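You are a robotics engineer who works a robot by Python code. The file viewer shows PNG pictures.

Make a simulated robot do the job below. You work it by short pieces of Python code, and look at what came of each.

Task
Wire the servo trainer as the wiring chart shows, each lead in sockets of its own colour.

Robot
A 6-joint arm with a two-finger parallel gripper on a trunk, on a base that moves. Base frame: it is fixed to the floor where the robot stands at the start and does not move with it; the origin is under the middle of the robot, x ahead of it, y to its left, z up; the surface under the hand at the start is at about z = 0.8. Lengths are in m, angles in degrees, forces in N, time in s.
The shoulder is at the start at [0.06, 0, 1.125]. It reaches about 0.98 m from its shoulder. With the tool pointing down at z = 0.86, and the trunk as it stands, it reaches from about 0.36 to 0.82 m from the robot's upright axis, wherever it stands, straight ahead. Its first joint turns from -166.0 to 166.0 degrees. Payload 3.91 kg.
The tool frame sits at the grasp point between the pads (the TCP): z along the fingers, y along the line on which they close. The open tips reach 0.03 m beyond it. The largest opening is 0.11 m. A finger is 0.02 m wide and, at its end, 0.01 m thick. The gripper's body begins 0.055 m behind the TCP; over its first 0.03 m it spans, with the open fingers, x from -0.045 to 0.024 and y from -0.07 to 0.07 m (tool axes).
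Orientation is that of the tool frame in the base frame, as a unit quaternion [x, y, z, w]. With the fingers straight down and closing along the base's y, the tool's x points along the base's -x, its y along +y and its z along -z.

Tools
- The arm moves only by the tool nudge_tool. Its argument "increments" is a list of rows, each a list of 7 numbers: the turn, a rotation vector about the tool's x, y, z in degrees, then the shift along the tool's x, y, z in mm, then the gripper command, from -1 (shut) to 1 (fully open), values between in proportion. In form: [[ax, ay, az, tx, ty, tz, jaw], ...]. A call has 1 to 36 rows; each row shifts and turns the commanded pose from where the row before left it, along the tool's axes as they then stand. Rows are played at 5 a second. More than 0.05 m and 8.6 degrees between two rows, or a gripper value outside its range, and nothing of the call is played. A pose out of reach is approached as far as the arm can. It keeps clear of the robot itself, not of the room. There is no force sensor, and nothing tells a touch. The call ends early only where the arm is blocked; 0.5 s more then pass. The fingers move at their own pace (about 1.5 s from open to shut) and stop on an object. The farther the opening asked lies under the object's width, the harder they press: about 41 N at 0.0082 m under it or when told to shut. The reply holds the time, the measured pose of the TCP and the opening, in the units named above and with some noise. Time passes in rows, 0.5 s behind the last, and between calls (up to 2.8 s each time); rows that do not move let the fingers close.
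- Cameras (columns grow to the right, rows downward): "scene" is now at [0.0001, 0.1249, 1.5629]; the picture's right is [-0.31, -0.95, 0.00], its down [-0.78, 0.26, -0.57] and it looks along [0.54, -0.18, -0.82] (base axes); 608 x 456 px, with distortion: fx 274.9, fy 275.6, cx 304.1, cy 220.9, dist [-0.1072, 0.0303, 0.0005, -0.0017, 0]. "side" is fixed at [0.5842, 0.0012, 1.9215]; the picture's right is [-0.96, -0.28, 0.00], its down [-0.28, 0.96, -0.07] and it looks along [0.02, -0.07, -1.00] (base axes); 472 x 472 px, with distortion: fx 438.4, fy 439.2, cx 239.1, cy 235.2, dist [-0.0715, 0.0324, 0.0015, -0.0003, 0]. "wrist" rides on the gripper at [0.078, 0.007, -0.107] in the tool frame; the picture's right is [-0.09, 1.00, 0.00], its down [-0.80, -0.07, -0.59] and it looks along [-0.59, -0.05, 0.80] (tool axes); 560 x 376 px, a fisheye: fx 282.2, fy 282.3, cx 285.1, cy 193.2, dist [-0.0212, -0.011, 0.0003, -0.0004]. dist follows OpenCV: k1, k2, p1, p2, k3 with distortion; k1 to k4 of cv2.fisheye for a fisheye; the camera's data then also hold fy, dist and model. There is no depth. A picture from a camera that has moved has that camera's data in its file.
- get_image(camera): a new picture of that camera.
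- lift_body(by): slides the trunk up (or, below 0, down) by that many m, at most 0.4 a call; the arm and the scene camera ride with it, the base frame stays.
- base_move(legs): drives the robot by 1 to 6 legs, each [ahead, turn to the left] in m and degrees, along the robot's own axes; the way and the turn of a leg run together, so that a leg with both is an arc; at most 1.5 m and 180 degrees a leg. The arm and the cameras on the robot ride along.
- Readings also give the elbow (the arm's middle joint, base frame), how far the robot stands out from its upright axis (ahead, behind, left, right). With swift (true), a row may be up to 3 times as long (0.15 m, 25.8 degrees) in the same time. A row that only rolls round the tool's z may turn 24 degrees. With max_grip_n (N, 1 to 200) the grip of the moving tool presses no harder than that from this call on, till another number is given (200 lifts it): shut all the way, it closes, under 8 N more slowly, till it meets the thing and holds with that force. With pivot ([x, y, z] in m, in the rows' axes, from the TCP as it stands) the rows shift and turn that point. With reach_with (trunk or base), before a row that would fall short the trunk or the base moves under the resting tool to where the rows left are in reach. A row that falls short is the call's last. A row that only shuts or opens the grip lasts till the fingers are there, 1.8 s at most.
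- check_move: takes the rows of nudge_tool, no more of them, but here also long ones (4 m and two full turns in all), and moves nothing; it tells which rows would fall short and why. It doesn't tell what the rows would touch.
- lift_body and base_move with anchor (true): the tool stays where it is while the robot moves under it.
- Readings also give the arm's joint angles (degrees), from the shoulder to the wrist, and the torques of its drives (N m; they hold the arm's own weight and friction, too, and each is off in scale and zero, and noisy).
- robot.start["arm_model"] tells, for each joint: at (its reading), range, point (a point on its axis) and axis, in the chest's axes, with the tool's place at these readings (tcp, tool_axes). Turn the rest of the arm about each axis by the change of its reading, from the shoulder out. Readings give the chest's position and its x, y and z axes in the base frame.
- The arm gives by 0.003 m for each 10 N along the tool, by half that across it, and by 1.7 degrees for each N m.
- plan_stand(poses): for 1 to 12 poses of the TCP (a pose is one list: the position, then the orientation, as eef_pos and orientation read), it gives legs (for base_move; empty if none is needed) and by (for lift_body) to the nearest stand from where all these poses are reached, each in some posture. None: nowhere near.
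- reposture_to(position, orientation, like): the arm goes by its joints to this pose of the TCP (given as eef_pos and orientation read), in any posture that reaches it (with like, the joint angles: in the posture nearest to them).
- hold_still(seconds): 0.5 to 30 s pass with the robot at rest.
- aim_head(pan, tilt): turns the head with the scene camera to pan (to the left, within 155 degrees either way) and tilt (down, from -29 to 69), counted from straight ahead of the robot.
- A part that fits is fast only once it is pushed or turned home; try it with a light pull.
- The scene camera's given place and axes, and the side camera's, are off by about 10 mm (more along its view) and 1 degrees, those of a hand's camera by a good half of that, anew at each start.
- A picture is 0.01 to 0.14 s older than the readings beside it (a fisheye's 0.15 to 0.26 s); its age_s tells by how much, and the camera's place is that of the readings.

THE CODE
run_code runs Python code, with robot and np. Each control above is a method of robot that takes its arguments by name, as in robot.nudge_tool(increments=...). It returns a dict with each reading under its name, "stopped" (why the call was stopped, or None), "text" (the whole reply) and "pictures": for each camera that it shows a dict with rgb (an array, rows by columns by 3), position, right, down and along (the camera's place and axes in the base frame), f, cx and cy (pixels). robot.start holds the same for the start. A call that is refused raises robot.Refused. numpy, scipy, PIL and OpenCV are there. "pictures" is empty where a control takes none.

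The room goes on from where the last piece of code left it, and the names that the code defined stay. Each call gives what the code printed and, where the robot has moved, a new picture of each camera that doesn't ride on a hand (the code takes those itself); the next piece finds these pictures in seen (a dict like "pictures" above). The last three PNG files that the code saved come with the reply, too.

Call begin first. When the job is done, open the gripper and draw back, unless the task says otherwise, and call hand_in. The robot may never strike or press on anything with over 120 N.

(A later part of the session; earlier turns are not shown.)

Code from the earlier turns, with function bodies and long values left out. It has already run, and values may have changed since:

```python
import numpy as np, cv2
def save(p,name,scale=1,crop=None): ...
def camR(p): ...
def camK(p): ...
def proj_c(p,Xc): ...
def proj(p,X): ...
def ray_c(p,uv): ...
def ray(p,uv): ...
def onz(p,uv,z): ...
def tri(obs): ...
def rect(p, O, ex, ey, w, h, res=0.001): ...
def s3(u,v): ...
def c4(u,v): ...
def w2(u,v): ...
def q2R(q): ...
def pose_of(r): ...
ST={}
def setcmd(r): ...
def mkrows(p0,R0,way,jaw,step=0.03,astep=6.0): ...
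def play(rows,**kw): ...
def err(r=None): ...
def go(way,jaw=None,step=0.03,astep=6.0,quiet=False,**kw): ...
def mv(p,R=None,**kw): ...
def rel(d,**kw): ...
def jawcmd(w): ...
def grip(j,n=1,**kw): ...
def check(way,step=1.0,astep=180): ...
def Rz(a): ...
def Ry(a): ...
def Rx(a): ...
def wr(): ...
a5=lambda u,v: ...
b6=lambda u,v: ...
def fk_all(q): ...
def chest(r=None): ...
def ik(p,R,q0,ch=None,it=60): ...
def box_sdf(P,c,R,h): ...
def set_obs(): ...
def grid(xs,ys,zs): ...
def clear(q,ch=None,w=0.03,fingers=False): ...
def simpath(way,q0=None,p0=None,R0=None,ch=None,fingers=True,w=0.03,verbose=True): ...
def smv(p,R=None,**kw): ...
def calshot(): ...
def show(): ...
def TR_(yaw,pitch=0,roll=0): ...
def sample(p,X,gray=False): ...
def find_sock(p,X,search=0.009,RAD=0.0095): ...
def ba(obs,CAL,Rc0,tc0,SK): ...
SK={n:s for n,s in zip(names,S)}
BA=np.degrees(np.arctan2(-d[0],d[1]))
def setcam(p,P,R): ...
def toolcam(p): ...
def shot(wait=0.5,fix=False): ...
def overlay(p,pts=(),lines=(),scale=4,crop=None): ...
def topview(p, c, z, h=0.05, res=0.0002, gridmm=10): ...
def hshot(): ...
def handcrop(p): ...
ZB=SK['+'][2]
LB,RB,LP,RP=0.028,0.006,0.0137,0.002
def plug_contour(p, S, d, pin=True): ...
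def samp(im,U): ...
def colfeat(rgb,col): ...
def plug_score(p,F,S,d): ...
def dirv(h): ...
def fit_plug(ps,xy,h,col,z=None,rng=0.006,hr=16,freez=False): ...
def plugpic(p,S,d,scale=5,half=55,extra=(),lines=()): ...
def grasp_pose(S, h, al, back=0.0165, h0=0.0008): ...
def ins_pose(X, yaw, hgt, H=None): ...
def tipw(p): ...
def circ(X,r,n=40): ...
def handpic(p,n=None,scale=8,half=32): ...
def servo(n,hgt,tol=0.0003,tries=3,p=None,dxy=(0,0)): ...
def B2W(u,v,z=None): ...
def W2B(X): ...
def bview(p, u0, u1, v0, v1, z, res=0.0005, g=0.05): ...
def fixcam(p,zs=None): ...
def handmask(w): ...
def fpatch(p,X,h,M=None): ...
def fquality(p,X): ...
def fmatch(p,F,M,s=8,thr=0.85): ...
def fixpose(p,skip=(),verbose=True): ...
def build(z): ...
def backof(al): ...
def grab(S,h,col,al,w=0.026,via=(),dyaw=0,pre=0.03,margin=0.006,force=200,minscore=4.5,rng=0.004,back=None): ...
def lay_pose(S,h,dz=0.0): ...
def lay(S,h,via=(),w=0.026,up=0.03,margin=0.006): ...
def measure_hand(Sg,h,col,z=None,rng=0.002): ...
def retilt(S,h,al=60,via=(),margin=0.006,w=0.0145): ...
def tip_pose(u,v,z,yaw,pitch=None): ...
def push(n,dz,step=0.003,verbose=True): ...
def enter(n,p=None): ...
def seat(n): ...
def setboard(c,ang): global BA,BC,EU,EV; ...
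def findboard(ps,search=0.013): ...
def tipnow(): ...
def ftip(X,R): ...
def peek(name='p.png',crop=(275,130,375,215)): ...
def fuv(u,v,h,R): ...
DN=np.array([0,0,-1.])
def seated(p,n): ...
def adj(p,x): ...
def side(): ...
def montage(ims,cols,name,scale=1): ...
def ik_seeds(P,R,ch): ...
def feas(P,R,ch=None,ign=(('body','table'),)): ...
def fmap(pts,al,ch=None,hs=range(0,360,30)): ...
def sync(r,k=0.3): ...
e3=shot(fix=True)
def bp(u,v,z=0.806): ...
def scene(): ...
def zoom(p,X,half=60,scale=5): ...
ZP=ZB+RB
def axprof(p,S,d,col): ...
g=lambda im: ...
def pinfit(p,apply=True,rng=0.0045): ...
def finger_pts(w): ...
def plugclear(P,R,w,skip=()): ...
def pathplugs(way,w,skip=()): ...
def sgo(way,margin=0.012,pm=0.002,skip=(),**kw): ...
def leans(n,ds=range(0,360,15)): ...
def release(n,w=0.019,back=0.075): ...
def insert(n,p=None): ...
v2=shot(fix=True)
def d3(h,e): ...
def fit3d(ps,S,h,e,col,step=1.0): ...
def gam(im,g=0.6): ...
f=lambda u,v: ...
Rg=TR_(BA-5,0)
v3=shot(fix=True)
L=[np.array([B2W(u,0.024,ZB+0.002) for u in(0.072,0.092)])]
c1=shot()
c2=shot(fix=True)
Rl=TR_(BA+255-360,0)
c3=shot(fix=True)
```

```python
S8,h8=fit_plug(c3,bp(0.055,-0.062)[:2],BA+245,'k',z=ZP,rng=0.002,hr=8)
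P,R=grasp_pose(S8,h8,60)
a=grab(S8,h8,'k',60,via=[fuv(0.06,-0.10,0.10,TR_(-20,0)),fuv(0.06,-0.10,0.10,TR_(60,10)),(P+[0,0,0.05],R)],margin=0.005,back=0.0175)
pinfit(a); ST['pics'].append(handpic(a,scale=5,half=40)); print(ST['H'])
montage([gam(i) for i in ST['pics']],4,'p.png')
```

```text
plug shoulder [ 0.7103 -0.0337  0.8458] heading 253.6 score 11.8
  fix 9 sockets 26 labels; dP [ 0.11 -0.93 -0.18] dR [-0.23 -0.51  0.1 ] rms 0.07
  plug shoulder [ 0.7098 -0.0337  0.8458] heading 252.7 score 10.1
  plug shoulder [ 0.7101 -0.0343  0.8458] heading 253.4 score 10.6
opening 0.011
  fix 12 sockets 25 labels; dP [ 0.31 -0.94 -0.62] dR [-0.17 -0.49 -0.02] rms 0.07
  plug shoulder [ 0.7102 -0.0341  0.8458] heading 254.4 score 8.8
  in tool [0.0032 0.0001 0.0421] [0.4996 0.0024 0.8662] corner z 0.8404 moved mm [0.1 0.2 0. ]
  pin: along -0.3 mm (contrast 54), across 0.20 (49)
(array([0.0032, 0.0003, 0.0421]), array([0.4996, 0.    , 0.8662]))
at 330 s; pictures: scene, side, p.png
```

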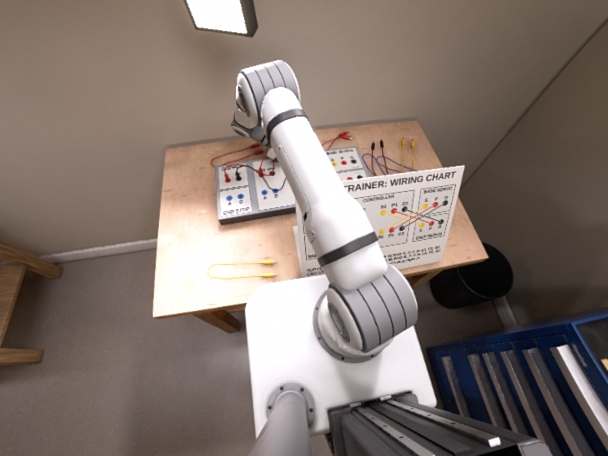

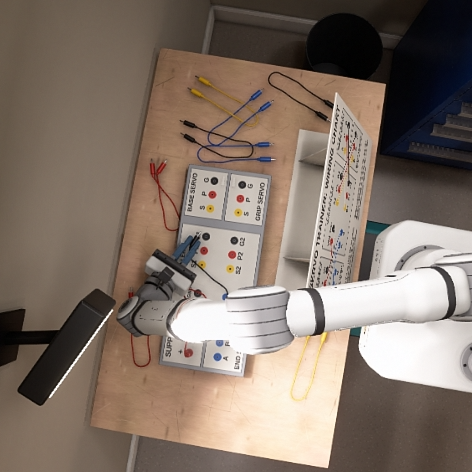

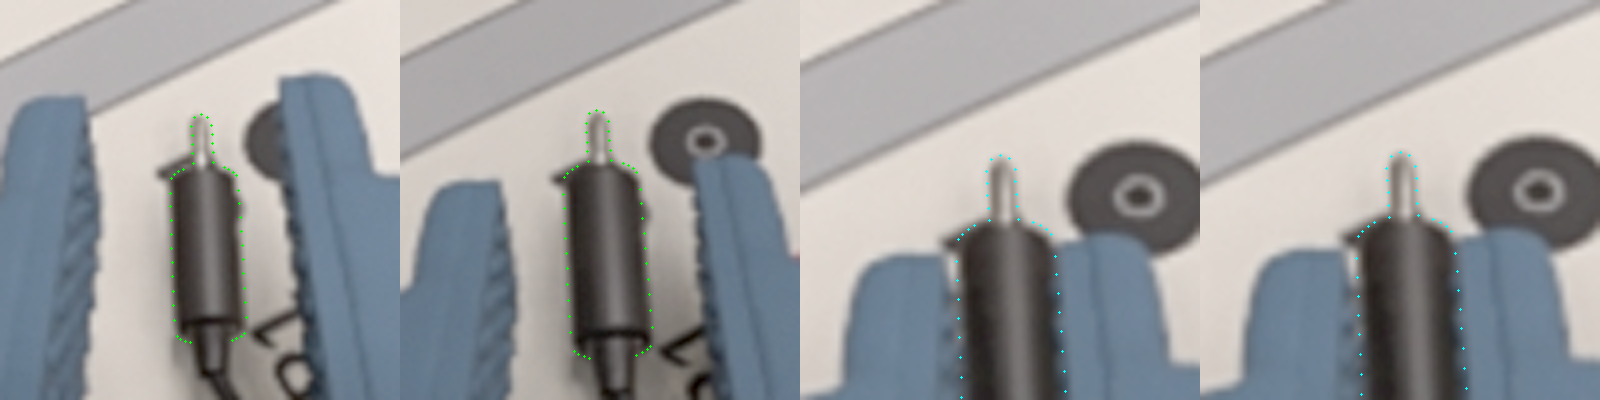

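```python
def hover(n,way,Y,hgt=0.012,**kw):
    way=list(way)+[ins_pose(SK[n],Y,hgt)]
    sgo(way,step=0.015,margin=0.008,**kw)
    B=shot(fix=True); pinfit(B,apply=False); print('tip',np.round((tipw(B)-SK[n])*1000,1),'tq',B['r']['joint torques'])
    montage([handpic(B,n,scale=5,half=48),cv2.resize(B['rgb'],None,fx=1.3,fy=1.3),zoom(scene(),SK[n]+[0,0,0.04],48,5)],3,'p.png')
    return B
rel([0,0,0.02],quiet=True)
Y=BA+90
B1=hover('GND',[tip_pose(0.04,-0.08,ZB+0.04,85,30),tip_pose(0.035,-0.05,ZB+0.04,Y),tip_pose(0.035,0.02,ZB+0.012,Y)],Y)
```

```text
at [0.6729 0.0815 0.9046] err mm [-0.  -0.1  1. ] deg [ 0.2  -0.17  0.09] open 0.0109 q [0.0, 43.2, 0.0, 108.9, 50.3, 40.8, -134.9]
  fix 6 sockets 14 labels; dP [-0.91  0.36 -0.2 ] dR [ 0.26 -0.03  0.03] rms 0.12
  pin: along 0.2 mm (contrast 41), across 0.20 (8)
tip [-0.9  0.6 12. ] tq [0.53, -20.99, -0.74, -5.26, 0.27, 0.6, -0.1]
at 337 s; pictures: scene, side, p.png
```

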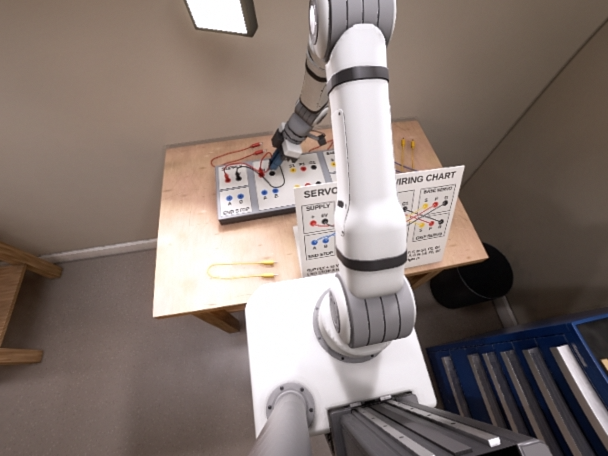

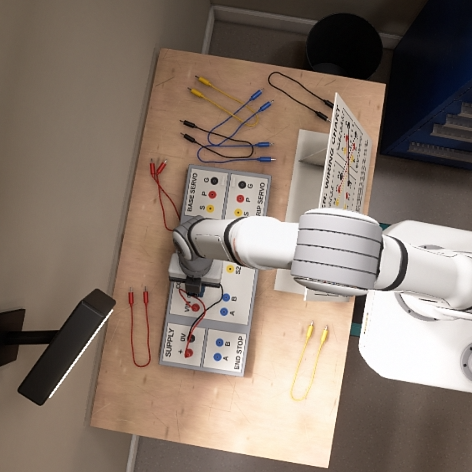

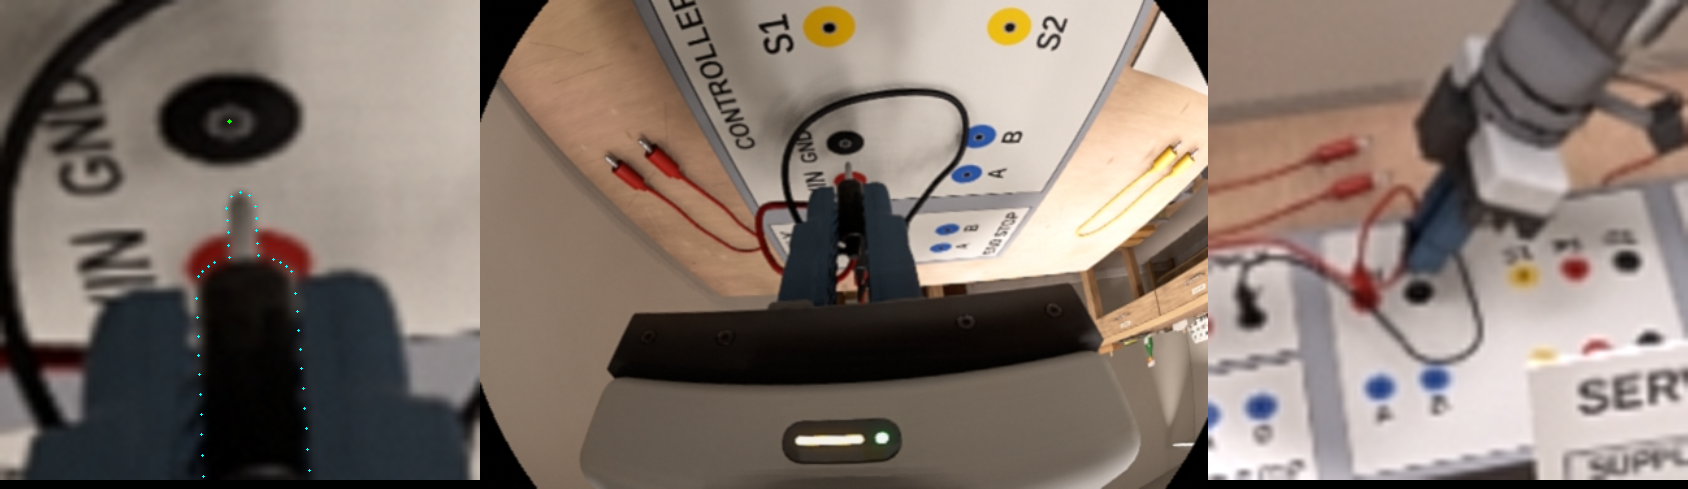

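```python
def finish(n,B):
    if insert(n,B):
        o=release(n)
        montage([ST['pics'][1],ST['pics'][2],plugpic(o[0],SK[n],DN,4,48),o[-1]['rgb'][:300,100:460],zoom(scene(),SK[n]+[0,0,0.04],48,4)],5,'p.png')
        return True
    montage(ST['pics'],3,'p.png'); return False
finish('GND',B1)
```

```text
tip-socket mm [-0.88  0.59 12.01] lag [-0.91  0.36 -0.2 ]
  tip-socket mm [0.3  0.43 2.43] lag [-0.64  0.77  0.22]
  tip-socket mm [-0.4  -0.51  1.84] lag [-1.02  0.28  0.07]
  push: tip [-0.09 -0.04 -3.71] lag [-0.6  0.7  0.8] 15 q2 torque -20.2
  push: tip [-0.07  0.01 -8.56] lag [-0.6  0.6  1.9] 8 q2 torque -18.82
  push: tip [  0.07  -0.09 -13.41] lag [-0.5  0.5  3.1] 6 q2 torque -18.05
  push: tip [  0.13  -0.14 -14.07] lag [-0.5  0.3  4.4] 4 q2 torque -16.15
  push: tip [  0.03  -0.18 -15.13] lag [-0.6  0.8  5.5] 2 q2 torque -14.26
  push: tip [  0.02  -0.18 -15.39] lag [-0.6  0.8  7.3] 2 q2 torque -12.15
seated GND
opening 0.019
  back: lag [-0.3  0.3  0.2] 18 tq [  0.51 -21.35  -5.12   0.23   0.5 ]
  back: lag [-0.3 -0.1  0. ] 22 tq [  0.76 -20.96  -5.28   0.24   0.46]
  back: lag [-0.5 -0.   0.4] 23 tq [  0.59 -20.33  -5.48   0.26   0.48]
  back: lag [-0.6 -0.3  0.6] 23 tq [  0.7  -20.5   -6.09   0.29   0.48]
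at 353 s; pictures: scene, side, p.png
```

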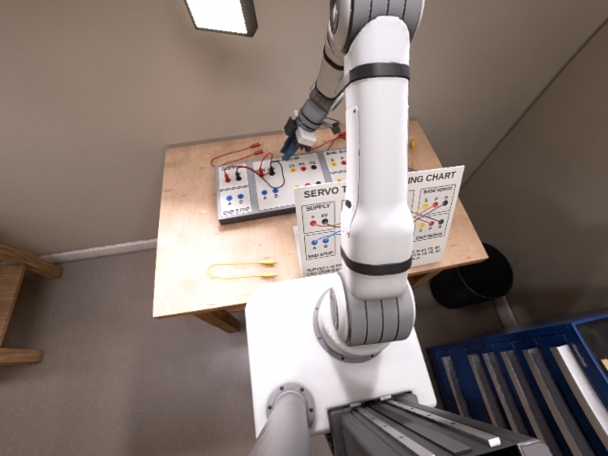

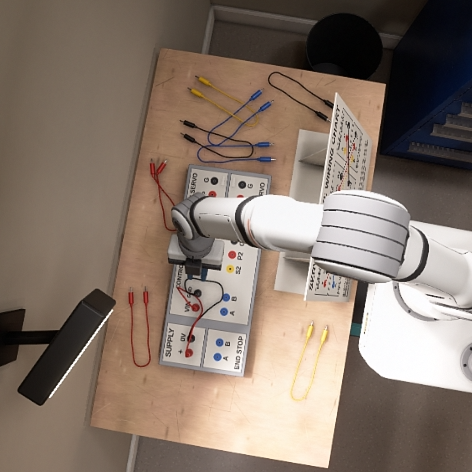

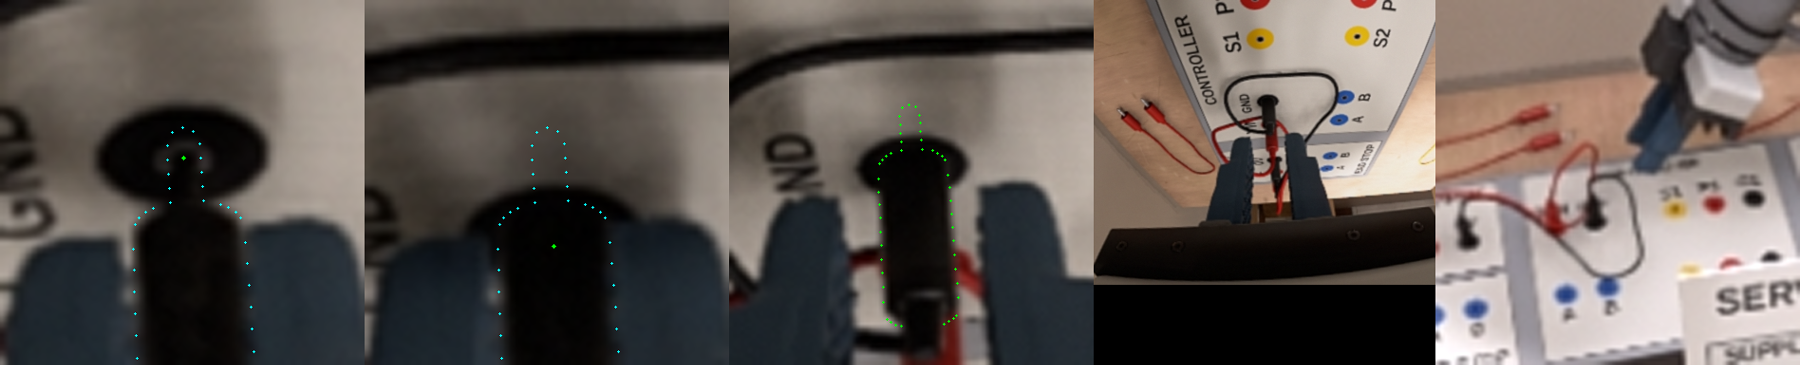

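```python
_fix=fixpose
def fixpose(p,skip=(),verbose=True,guess=None):
    if guess is not None: setcam(p,p['cmd'][0]+guess,p['cmd'][1])
    return _fix(p,skip,verbose)
def push(n,dz,step=0.003,verbose=True):
    rel([0,0,-dz],quiet=True,step=step)
    p=shot(); e=np.array(p['r']['eef_pos'])-ST['p']
    ob=fixpose(p,skip=[n],verbose=False,guess=np.array([-0.0005,0,e[2]]))
    ob=fixpose(p,skip=[n],verbose=False,guess=p['P']-p['cmd'][0])
    p['tip']=(tipw(p)-SK[n])*1000; p['lag']=(p['P']-p['cmd'][0])*1000
    if verbose: print('  push: tip',np.round(p['tip'],2),'lag',np.round(p['lag'],1),len(ob),'tq2',p['r']['joint torques'][1])
    return p
Sb1,hb1=fit_plug(e3,bp(-0.088,-0.324)[:2],BA+190,'b',rng=0.002,hr=8)
Sb2,hb2=fit_plug(e3,bp(-0.075,-0.435)[:2],BA+228,'b',rng=0.002,hr=8)
Sb3,hb3=fit_plug(e3,bp(-0.046,-0.463)[:2],BA+230,'b',rng=0.002,hr=8)
for S_,h_ in((Sb1,hb1),(Sb2,hb2),(Sb3,hb3)):
    for al in(60,55): print(al,feas(*grasp_pose(S_,h_,al)))
```

```text
plug shoulder [ 0.6071 -0.3142  0.806 ] heading 199.9 score 13.3
  plug shoulder [ 0.6359 -0.4201  0.806 ] heading 232.9 score 13.5
  plug shoulder [ 0.6682 -0.4436  0.806 ] heading 236.3 score 13.5
60 ((0.006, 'body', 'board'), array([ 21.0992,  73.8294,   0.    ,  68.967 , -29.5841,  91.8226, -20.1616]))
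55 ((0.01, 'body', 'board'), array([ 21.6988,  70.6922,   0.    ,  73.165 , -28.3488,  86.0218, -19.9911]))
60 ((0.026, 'wrist', 'board'), array([ 22.851 ,  69.7453,   0.    ,  79.7964, -57.6026,  73.8872, -29.6103]))
55 ((0.044, 'wrist', 'board'), array([ 23.8944,  67.3235,   0.    ,  82.0874, -55.7135,  69.1958, -30.8739]))
60 ((0.033, 'wrist', 'board'), array([ 23.6817,  72.2457,   0.    ,  73.0671, -59.8031,  74.1331, -34.5997]))
55 ((0.052, 'wrist', 'board'), array([ 24.7063,  69.868 ,   0.    ,  75.2999, -57.4656,  69.6276, -35.996 ]))
at 353 s; pictures: none, as the robot has not moved
```

```python
P,R=grasp_pose(Sb1,hb1-6,60)
a=grab(Sb1,hb1,'b',60,dyaw=-6,via=[fuv(0.03,-0.05,0.13,TR_(80,-10)),fuv(0.0,-0.25,0.13,TR_(30,10)),(P+[0.02,0,0.09],R)],margin=0.005)
pinfit(a); ST['pics'].append(handpic(a,scale=5,half=40)); print(ST['H'])
montage([gam(i) for i in ST['pics']],4,'p.png')
```

```text
fix 4 sockets 11 labels; dP [ 1.48  0.46 -2.22] dR [0.09 0.09 0.13] rms 0.07
  plug shoulder [ 0.6057 -0.3143  0.806 ] heading 199.8 score 11.0
  plug shoulder [ 0.6071 -0.3137  0.806 ] heading 199.4 score 10.6
opening 0.0107
  fix 3 sockets 8 labels; dP [ 0.68  0.17 -2.13] dR [0.13 0.11 0.1 ] rms 0.1
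  plug shoulder [ 0.6064 -0.3116  0.806 ] heading 191.2 score 7.1
  in tool [0.0031 0.0008 0.0414] [ 0.4988 -0.0007  0.8667] corner z 0.8003 moved mm [-0.2  0.7  0. ]
  pin: along 0.8 mm (contrast 38), across 0.10 (30)
(array([0.0037, 0.0003, 0.0424]), array([0.4988, 0.    , 0.8667]))
at 362 s; pictures: scene, side, p.png
```

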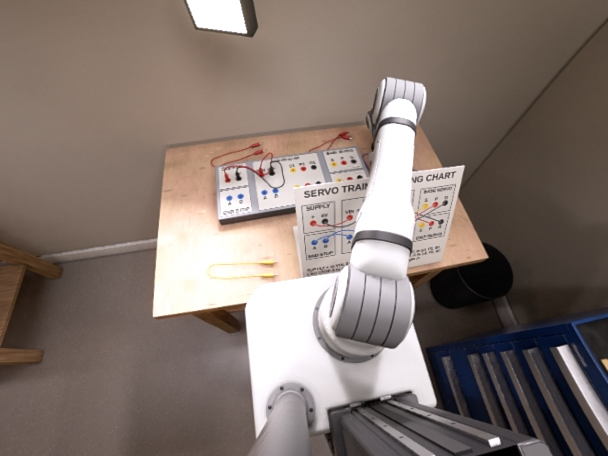

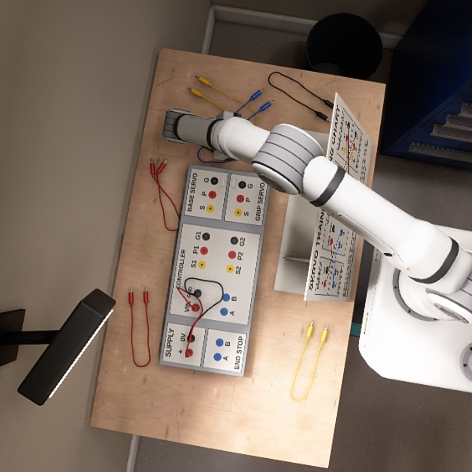

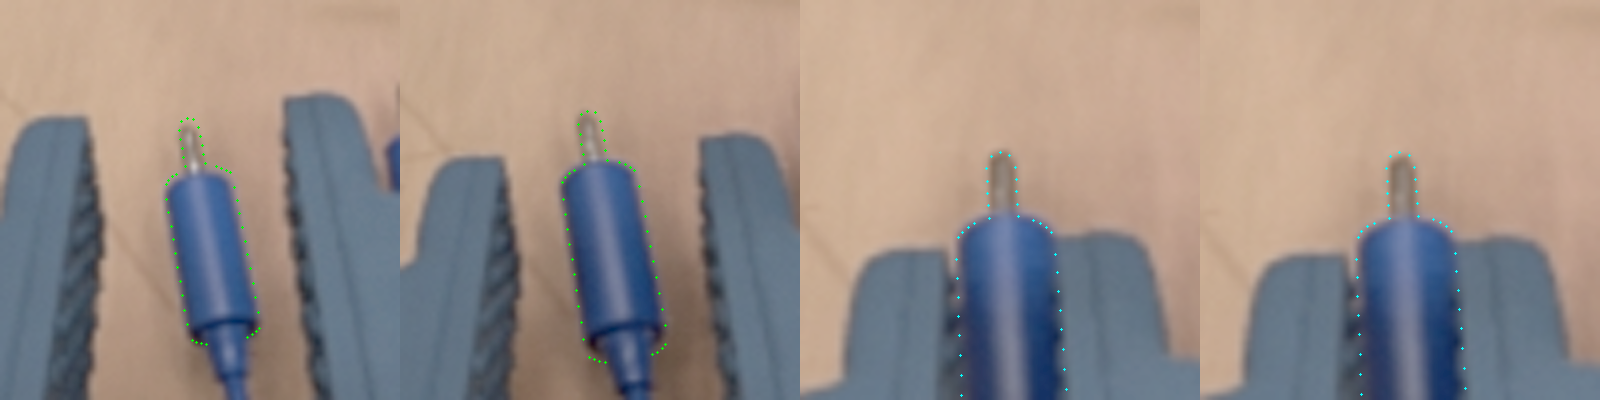

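```python
rel([0,0,0.04],quiet=True)
sgo([tip_pose(-0.03,-0.31,ZB+0.12,15,35),tip_pose(0.0,-0.30,ZB+0.27,15,20),tip_pose(0.0,-0.30,ZB+0.40,15,10)],step=0.012,margin=0.008)
robot.hold_still(seconds=1.5)
s1=scene(); d1=side(); w1=shot()
montage([zoom(s1,bp(0.03,-0.33,0.9),60,4),zoom(d1,bp(0.03,-0.36),80,3),cv2.resize(w1['rgb'][0:250,160:410],None,fx=2,fy=2,interpolation=cv2.INTER_CUBIC)],3,'p.png')
```

```text
at [ 0.7096 -0.2715  1.2916] err mm [-0.   1.   0.2] deg [-0.03 -0.17  0.23] open 0.0107 q [24.7, 28.0, 0.0, 62.6, -5.5, 97.6, -33.8]
at 375 s; pictures: scene, side, p.png
```

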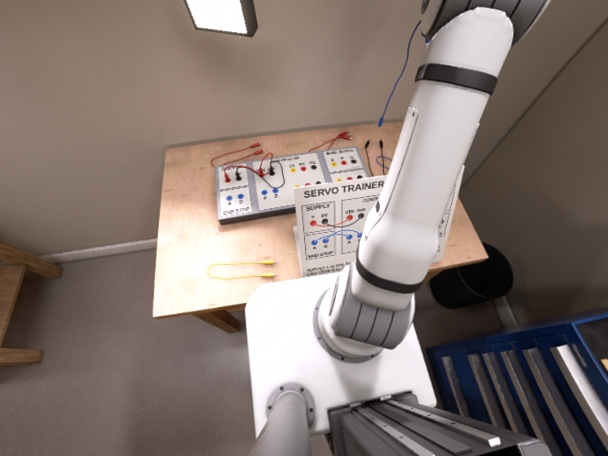

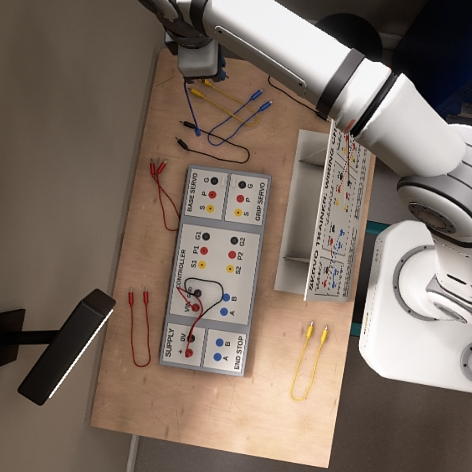

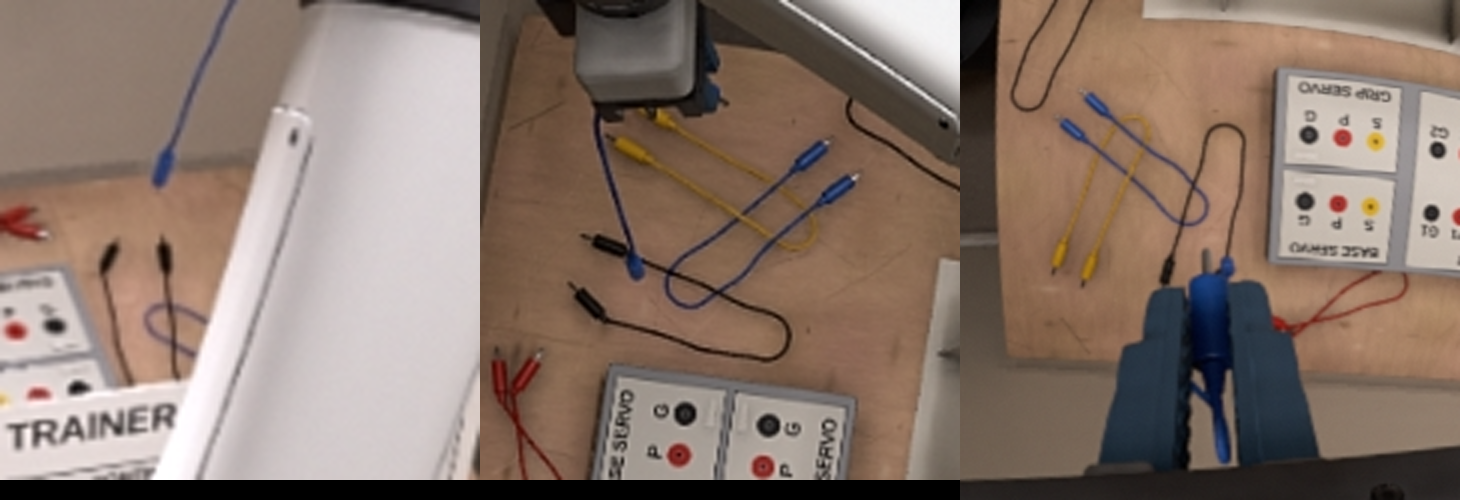

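```python
XS2=None
St,dt=ST['H']; tip=ST['p']+ST['R']@(St+LP*dt)
Xl,rs=tri([(d1,(197,132.5)),(w1,(160+(1228-960)/2,132))]); print(Xl-tip,W2B(Xl),Xl[2],rs)
sgo([tip_pose(-0.02,-0.25,ZB+0.43,30,5),tip_pose(-0.06,-0.05,ZB+0.44,70,5),tip_pose(-0.12,0.10,ZB+0.44,98,0),tip_pose(-0.205,0.09,ZB+0.44,98,0)],step=0.02,astep=4,margin=0.008)
robot.hold_still(seconds=2.5)
s1=scene(); d1=side(); w1=shot(fix=True)
montage([zoom(s1,bp(-0.2,0.14,0.95),70,3.5),zoom(d1,bp(-0.18,0.16),80,3),cv2.resize(w1['rgb'][0:250,160:410],None,fx=2,fy=2,interpolation=cv2.INTER_CUBIC)],3,'p.png')
```

```text
[ 0.0752  0.0275 -0.2863] [ 0.0785 -0.2838] 0.9534837493521497 [array([0.3, 0.2]), array([-0.2,  0.5])]
at [0.4275 0.0889 1.3339] err mm [-1.8  0.1 -0.2] deg [-0.06 -0.25 -0.3 ] open 0.0107 q [-27.5, -16.3, 0.0, 109.1, -0.2, 87.1, -64.0]
  fix 8 sockets 21 labels; dP [-1.48 -1.04  1.04] dR [-0.2  -0.06  0.25] rms 0.09
at 386 s; pictures: scene, side, p.png
```

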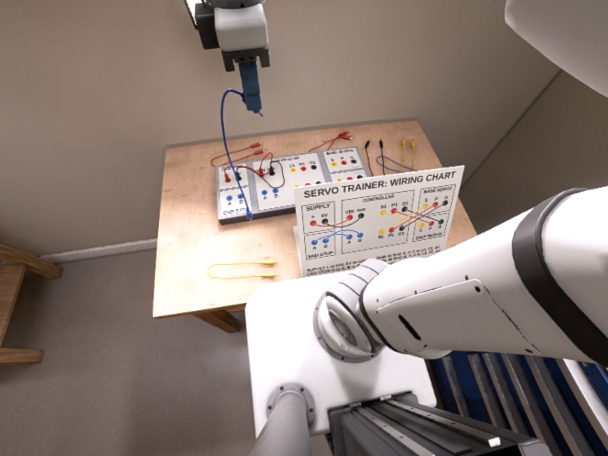

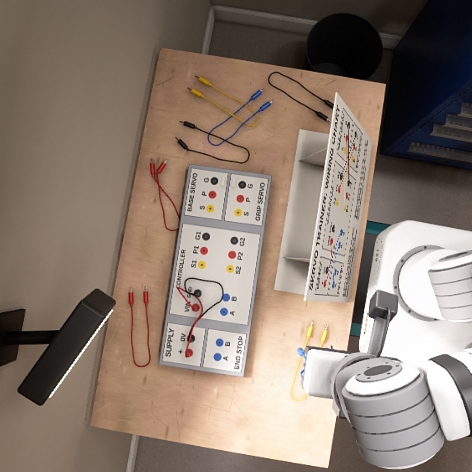

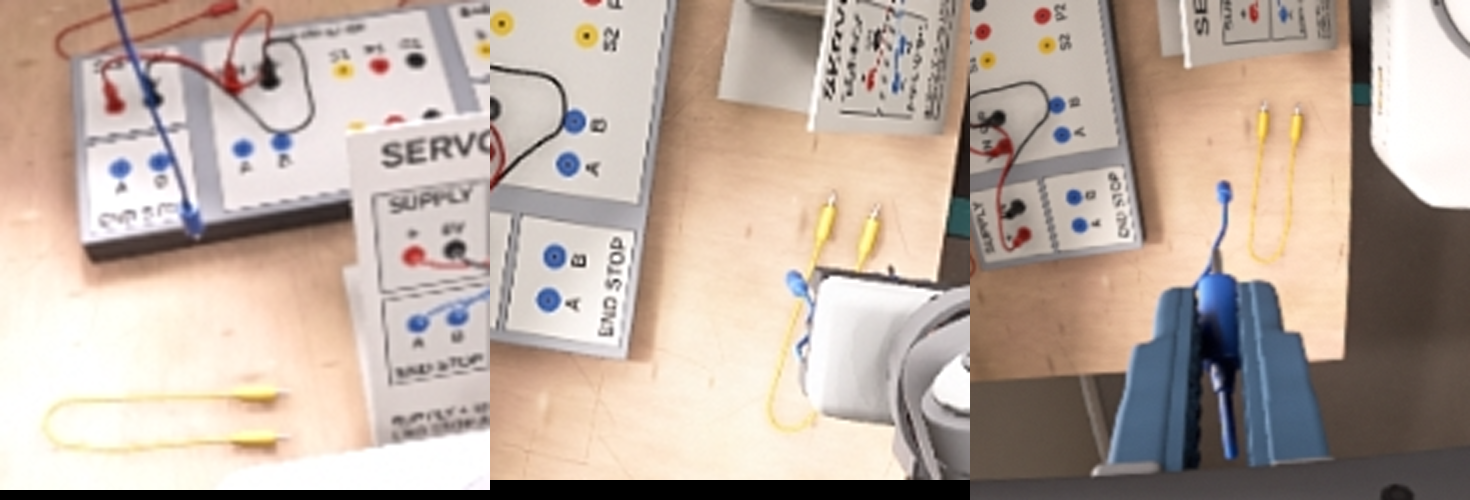

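```python
sgo([tip_pose(-0.2,0.055,1.2,98,0),tip_pose(-0.2,0.05,1.125,98,0)],step=0.015,margin=0.008)
robot.hold_still(seconds=1.0)
sgo([tip_pose(-0.2,0.06,1.105,98,0),tip_pose(-0.2,0.12,1.06,98,0),tip_pose(-0.195,0.22,0.97,98,-10),tip_pose(-0.15,0.29,0.90,98,-25)],step=0.012,margin=0.008)
d1=side()
Y=BA+90
B1=hover('Ae',[tip_pose(-0.06,0.26,ZB+0.03,Y)],Y)
save(zoom(d1,bp(-0.15,0.2),80,4),'a.png')
```

```text
at [0.4404 0.0502 1.1783] err mm [ 0.3  0.2 -1. ] deg [-0.15 -0.17  0.11] open 0.0107 q [-19.9, -13.8, 0.0, 131.4, -0.2, 62.3, -72.0]
at [0.4556 0.2709 0.9538] err mm [-2.2 -0.1  0.2] deg [ 0.27 -0.51  0.36] open 0.0107 q [-36.0, 26.1, 0.0, 131.4, 70.5, 21.6, -122.6]
at [0.5821 0.2144 0.9044] err mm [-0.1 -0.8  0.3] deg [-0.18  0.02  0.23] open 0.0107 q [-18.3, 39.3, 0.0, 118.7, 67.6, 31.0, -135.9]
  fix 2 sockets 12 labels; dP [-0.81  0.11 -0.28] dR [-0.08 -0.15 -0.02] rms 0.07
  pin: along 0.0 mm (contrast 62), across 0.10 (51)
tip [-0.7 -0.1 11.7] tq [0.75, -19.62, -0.8, -4.54, 0.18, 0.53, -0.08]
at 404 s; pictures: scene, side, p.png, a.png
```

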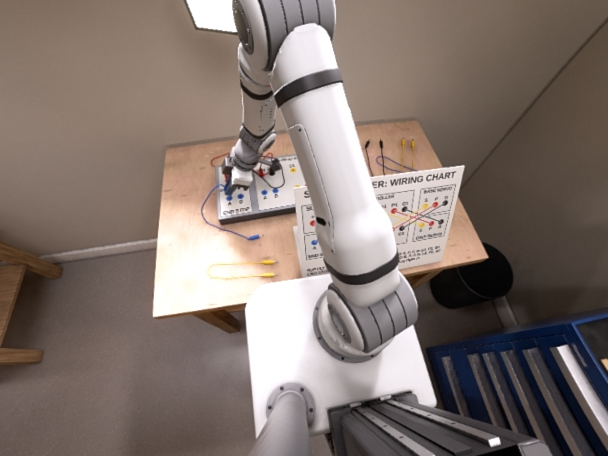

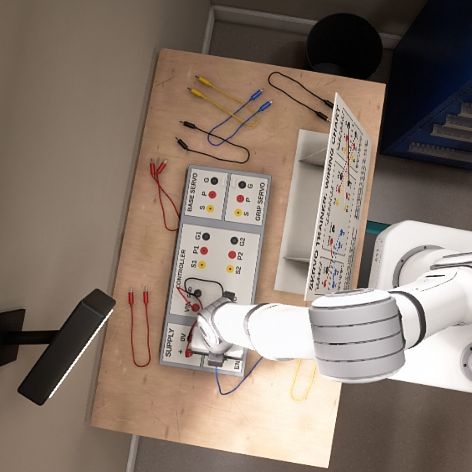

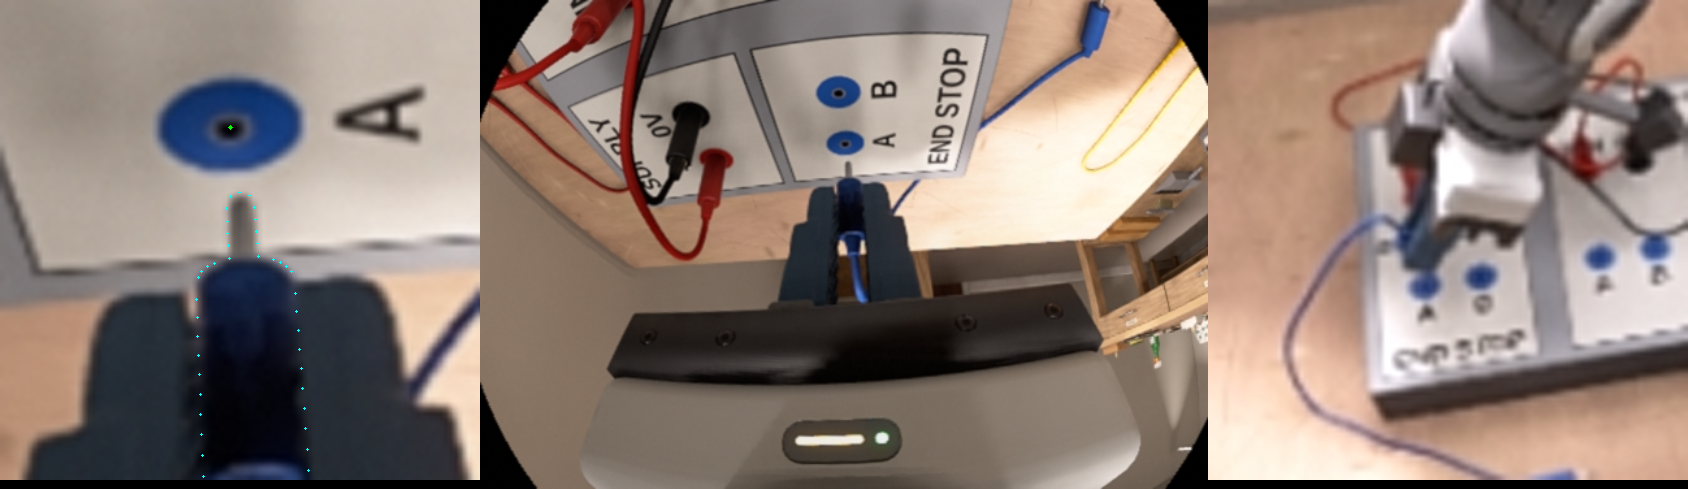

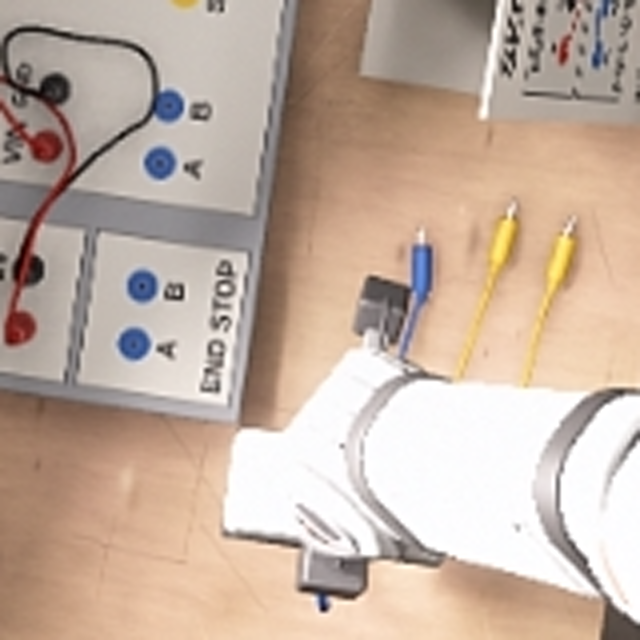

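```python
if finish('Ae',B1):
    sgo([fuv(-0.1,0.18,0.12,TR_(98,0)),fuv(-0.17,0.18,0.06,TR_(98,20))])
    c3=shot(fix=True)
    save(bview(c3,-0.26,-0.1,0.07,0.23,0.806,0.0003,0.02),'a.png')
```

```text
tip-socket mm [-0.7  -0.08 11.72] lag [-0.81  0.11 -0.28]
  tip-socket mm [-0.55  0.04  2.25] lag [-1.33  0.16 -0.02]
  tip-socket mm [-0.43  0.06  1.98] lag [-1.76  0.24 -0.04]
  push: tip [ 0.15 -0.49 -3.91] lag [-1.2 -0.3  0.6] 14 tq2 -18.78
  push: tip [ 0.18 -0.44 -8.15] lag [-1.1 -0.3  2.3] 13 tq2 -17.79
  push: tip [  0.2   -0.44 -13.62] lag [-1.1 -0.4  2.8] 13 tq2 -16.75
  push: tip [  0.2   -0.43 -13.77] lag [-1.1 -0.5  4.6] 13 tq2 -14.22
  push: tip [  0.2   -0.4  -13.79] lag [-1.2 -0.6  6.6] 13 tq2 -13.15
seated Ae
opening 0.0187
  back: lag [-1.3 -0.1 -0.3] 11 tq [  0.66 -19.47  -4.48   0.16   0.54]
  back: lag [-1.2 -0.1  0. ] 13 tq [  0.41 -18.81  -4.73   0.17   0.52]
  back: lag [-1.   0.1 -0.1] 14 tq [  0.72 -18.54  -4.72   0.21   0.52]
  back: lag [-1.7 -0.2 -0.6] 17 tq [  0.54 -17.96  -5.27   0.23   0.51]
at [0.4501 0.1819 0.9284] err mm [-0.5 -0.8  0.4] deg [ 0.   -0.15  0.02] open 0.0187 q [-45.6, 31.2, 0.0, 126.1, -23.2, 39.3, -25.9]
  fix 4 sockets 12 labels; dP [-1.52 -0.6  -0.04] dR [-0.2  -0.17 -0.03] rms 0.05
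at 426 s; pictures: scene, side, p.png, a.png
```

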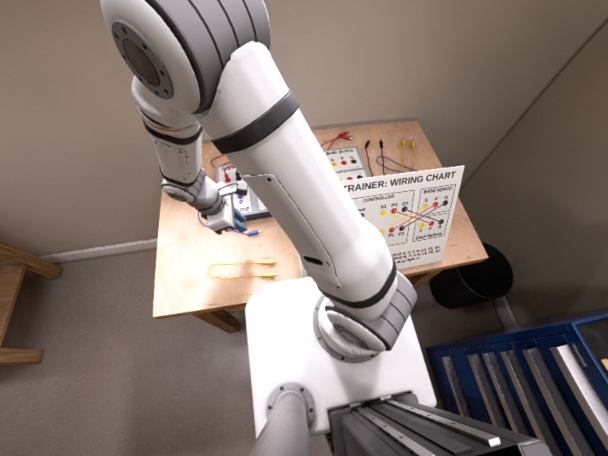

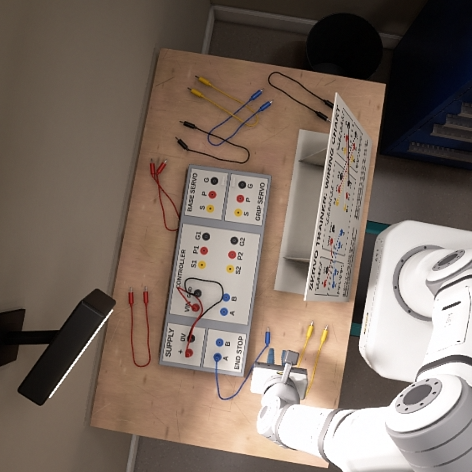

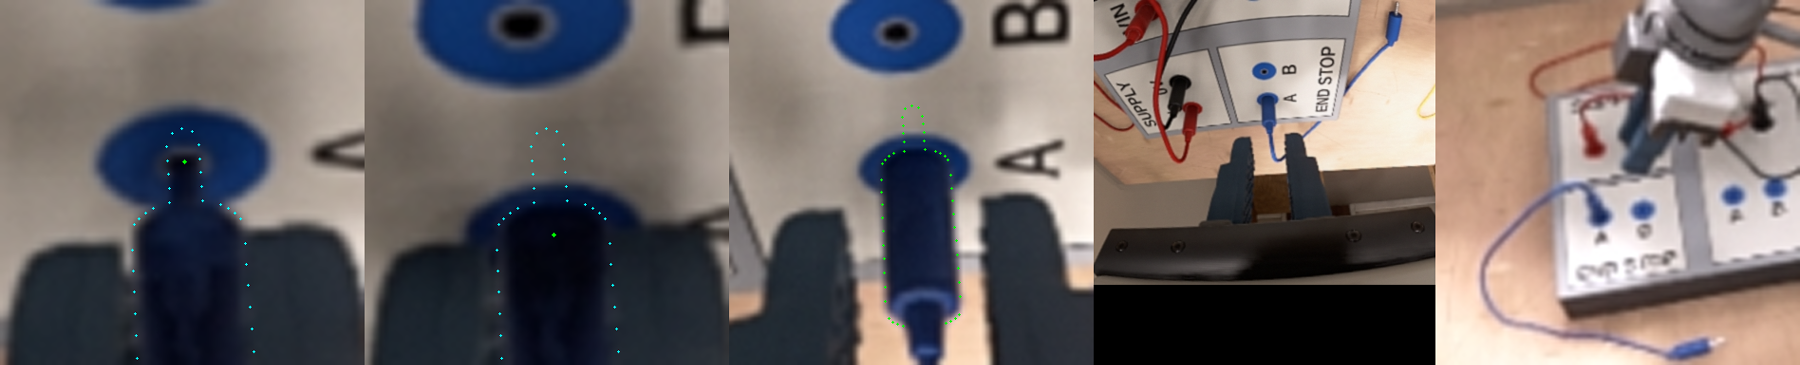

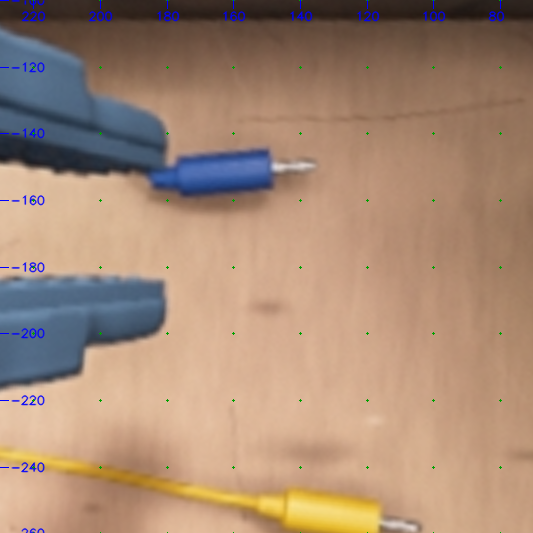

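```python
def take(S,h,col,via=(),dyaw=0,al=60,**kw):
    P,R=grasp_pose(S,h+dyaw,al)
    a=grab(S,h,col,al,dyaw=dyaw,via=list(via),margin=0.004,**kw)
    if al>45: pinfit(a); ST['pics'][-1]=handpic(a,scale=5,half=40)
    montage([gam(i) for i in ST['pics']],3,'g.png',0.8)
    if not 0.009<a['r']['opening']<0.0125: raise RuntimeError('bad grasp')
    return a
S9,h9=fit_plug(c3,bp(-0.151,0.149)[:2],BA+274,'b',rng=0.002,hr=8)
a=take(S9,h9,'b',dyaw=8)
rel([0,0,0.04],quiet=True)
Y=BA+90
B1=hover('Ac',[tip_pose(-0.14,0.13,ZB+0.04,Y,20),tip_pose(-0.12,0.12,ZB+0.04,Y,-15),tip_pose(-0.06,0.10,ZB+0.025,Y)],Y)
```

```text
plug shoulder [0.476  0.1444 0.806 ] heading 283.6 score 12.7
  fix 6 sockets 15 labels; dP [-2.09 -0.08 -0.48] dR [ 0.12 -0.23 -0.04] rms 0.08
  plug shoulder [0.4762 0.1436 0.806 ] heading 284.3 score 11.2
  plug shoulder [0.4759 0.1444 0.806 ] heading 284.4 score 10.4
opening 0.011
  fix 3 sockets 13 labels; dP [-1.2  -0.62 -0.11] dR [ 0.17 -0.19  0.16] rms 0.09
  plug shoulder [0.4777 0.1452 0.806 ] heading 291.3 score 7.6
  in tool [0.0027 0.0004 0.0417] [0.5012 0.0011 0.8653] corner z 0.8008 moved mm [-0.1  0.2  0. ]
  pin: along 1.2 mm (contrast 39), across 0.00 (47)
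at [0.5982 0.1054 0.9052] err mm [-0.4 -0.2  0.8] deg [-0.02 -0.05 -0.13] open 0.011 q [-4.3, 38.0, 0.0, 122.0, 61.0, 34.8, -143.3]
  fix 2 sockets 12 labels; dP [-0.84  0.64 -0.12] dR [-0.13  0.04 -0.11] rms 0.23
  pin: along -0.2 mm (contrast 41), across 0.10 (24)
tip [-0.9  0.5 11.9] tq [0.79, -19.11, -0.88, -4.36, 0.19, 0.54, -0.08]
at 438 s; pictures: scene, side, g.png, p.png
```

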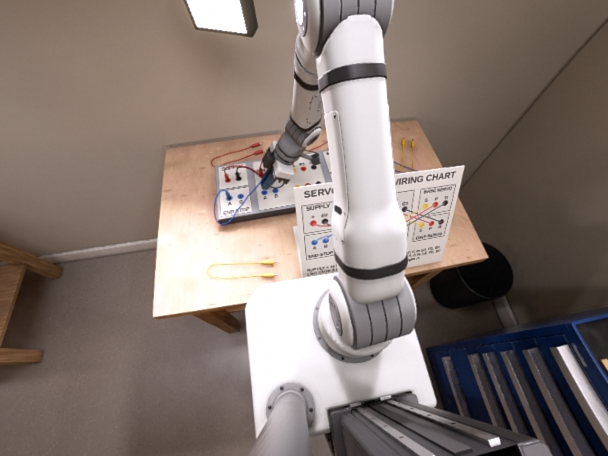

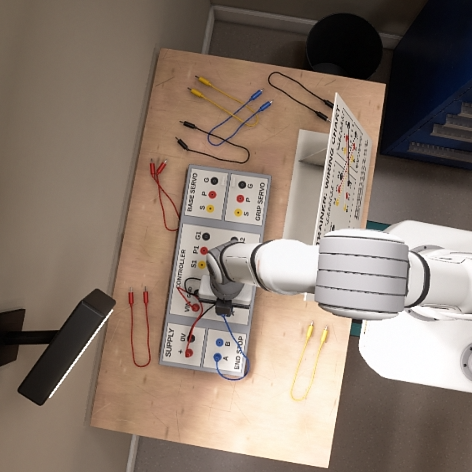

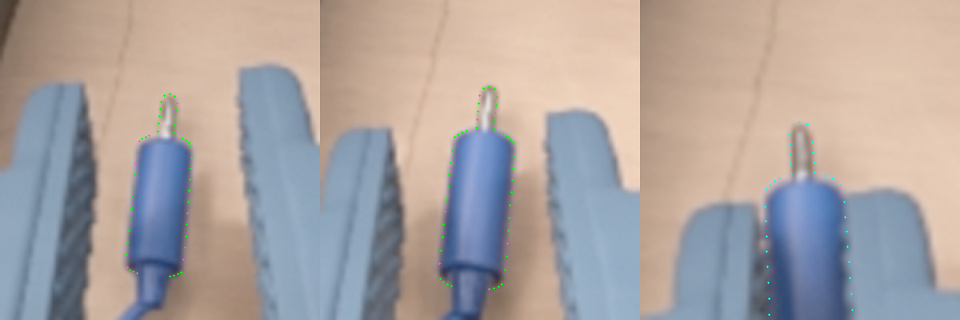

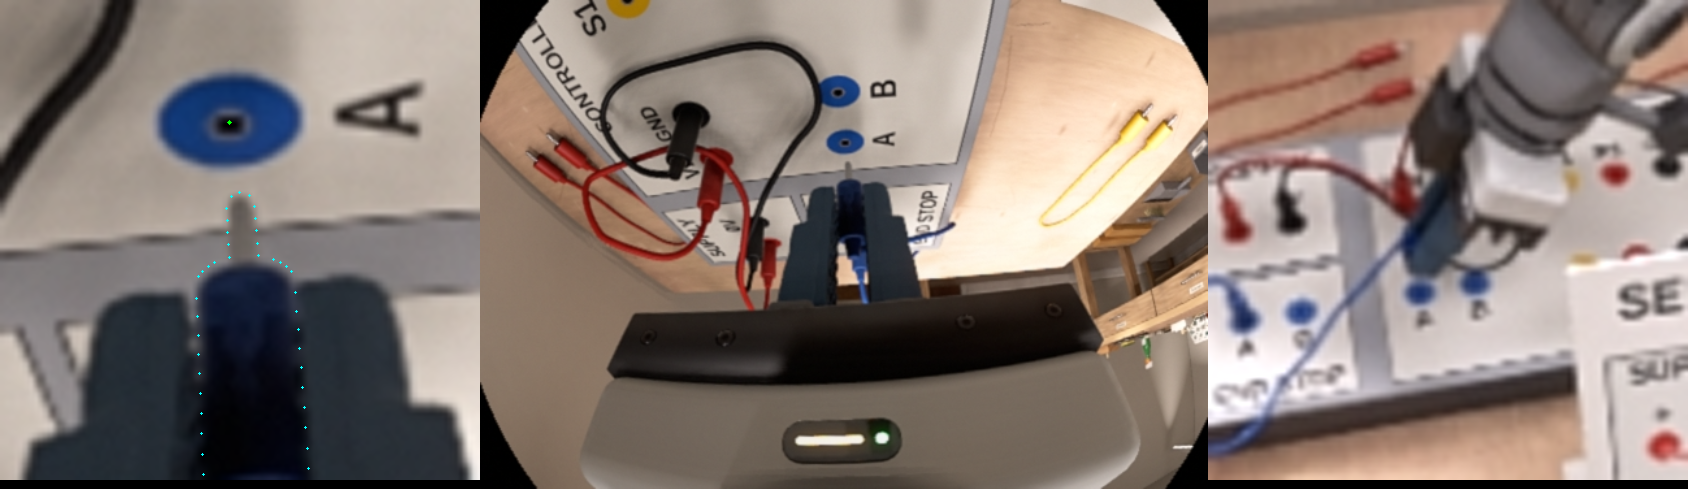

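```python
if finish('Ac',B1):
    P,R=grasp_pose(Sb2,hb2,60)
    a=take(Sb2,hb2,'b',via=[fuv(-0.02,0.03,0.14,TR_(90,-10)),fuv(0.0,-0.28,0.14,TR_(55,10)),(P+[0.02,0.02,0.10],R)])
```

```text
tip-socket mm [-0.87  0.5  11.93] lag [-0.84  0.64 -0.12]
  tip-socket mm [-0.03 -0.05  1.46] lag [-0.91  0.61 -0.65]
  push: tip [-0.1   0.93 -3.84] lag [-0.9  1.3 -0.1] 11 tq2 -18.62
  push: tip [-0.1   0.97 -8.73] lag [-0.9  1.2  1. ] 11 tq2 -18.08
  push: tip [ -0.14   0.89 -13.61] lag [-1.   1.   2.1] 10 tq2 -16.21
  push: tip [ -0.11   0.88 -15.17] lag [-0.9  1.   2.5] 10 tq2 -15.99
  push: tip [ -0.13   0.91 -15.21] lag [-0.9  0.8  4.4] 9 tq2 -14.23
seated Ac
opening 0.0189
  back: lag [-1.7  0.6 -0.5] 10 tq [  0.74 -18.59  -4.13   0.13   0.59]
  back: lag [-1.5  0.5 -0.2] 15 tq [  0.53 -18.28  -4.37   0.19   0.61]
  back: lag [-1.1  0.7  0.1] 18 tq [  0.62 -17.97  -4.5    0.21   0.55]
  back: lag [-1.4  0.5  0. ] 17 tq [  0.67 -17.65  -4.87   0.21   0.52]
  no landmarks seen
  plug shoulder [ 0.6363 -0.4211  0.806 ] heading 232.8 score 11.7
  plug shoulder [ 0.6377 -0.421   0.806 ] heading 233.3 score 11.1
opening 0.011
  no landmarks seen
  plug shoulder [ 0.6369 -0.4208  0.806 ] heading 232.2 score 8.6
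  in tool [0.0025 0.0008 0.0422] [0.5   0.    0.866] corner z 0.8013 moved mm [-0.8  0.2  0. ]
  pin: along 0.2 mm (contrast 41), across 0.00 (34)
at 461 s; pictures: scene, side, p.png, g.png
```

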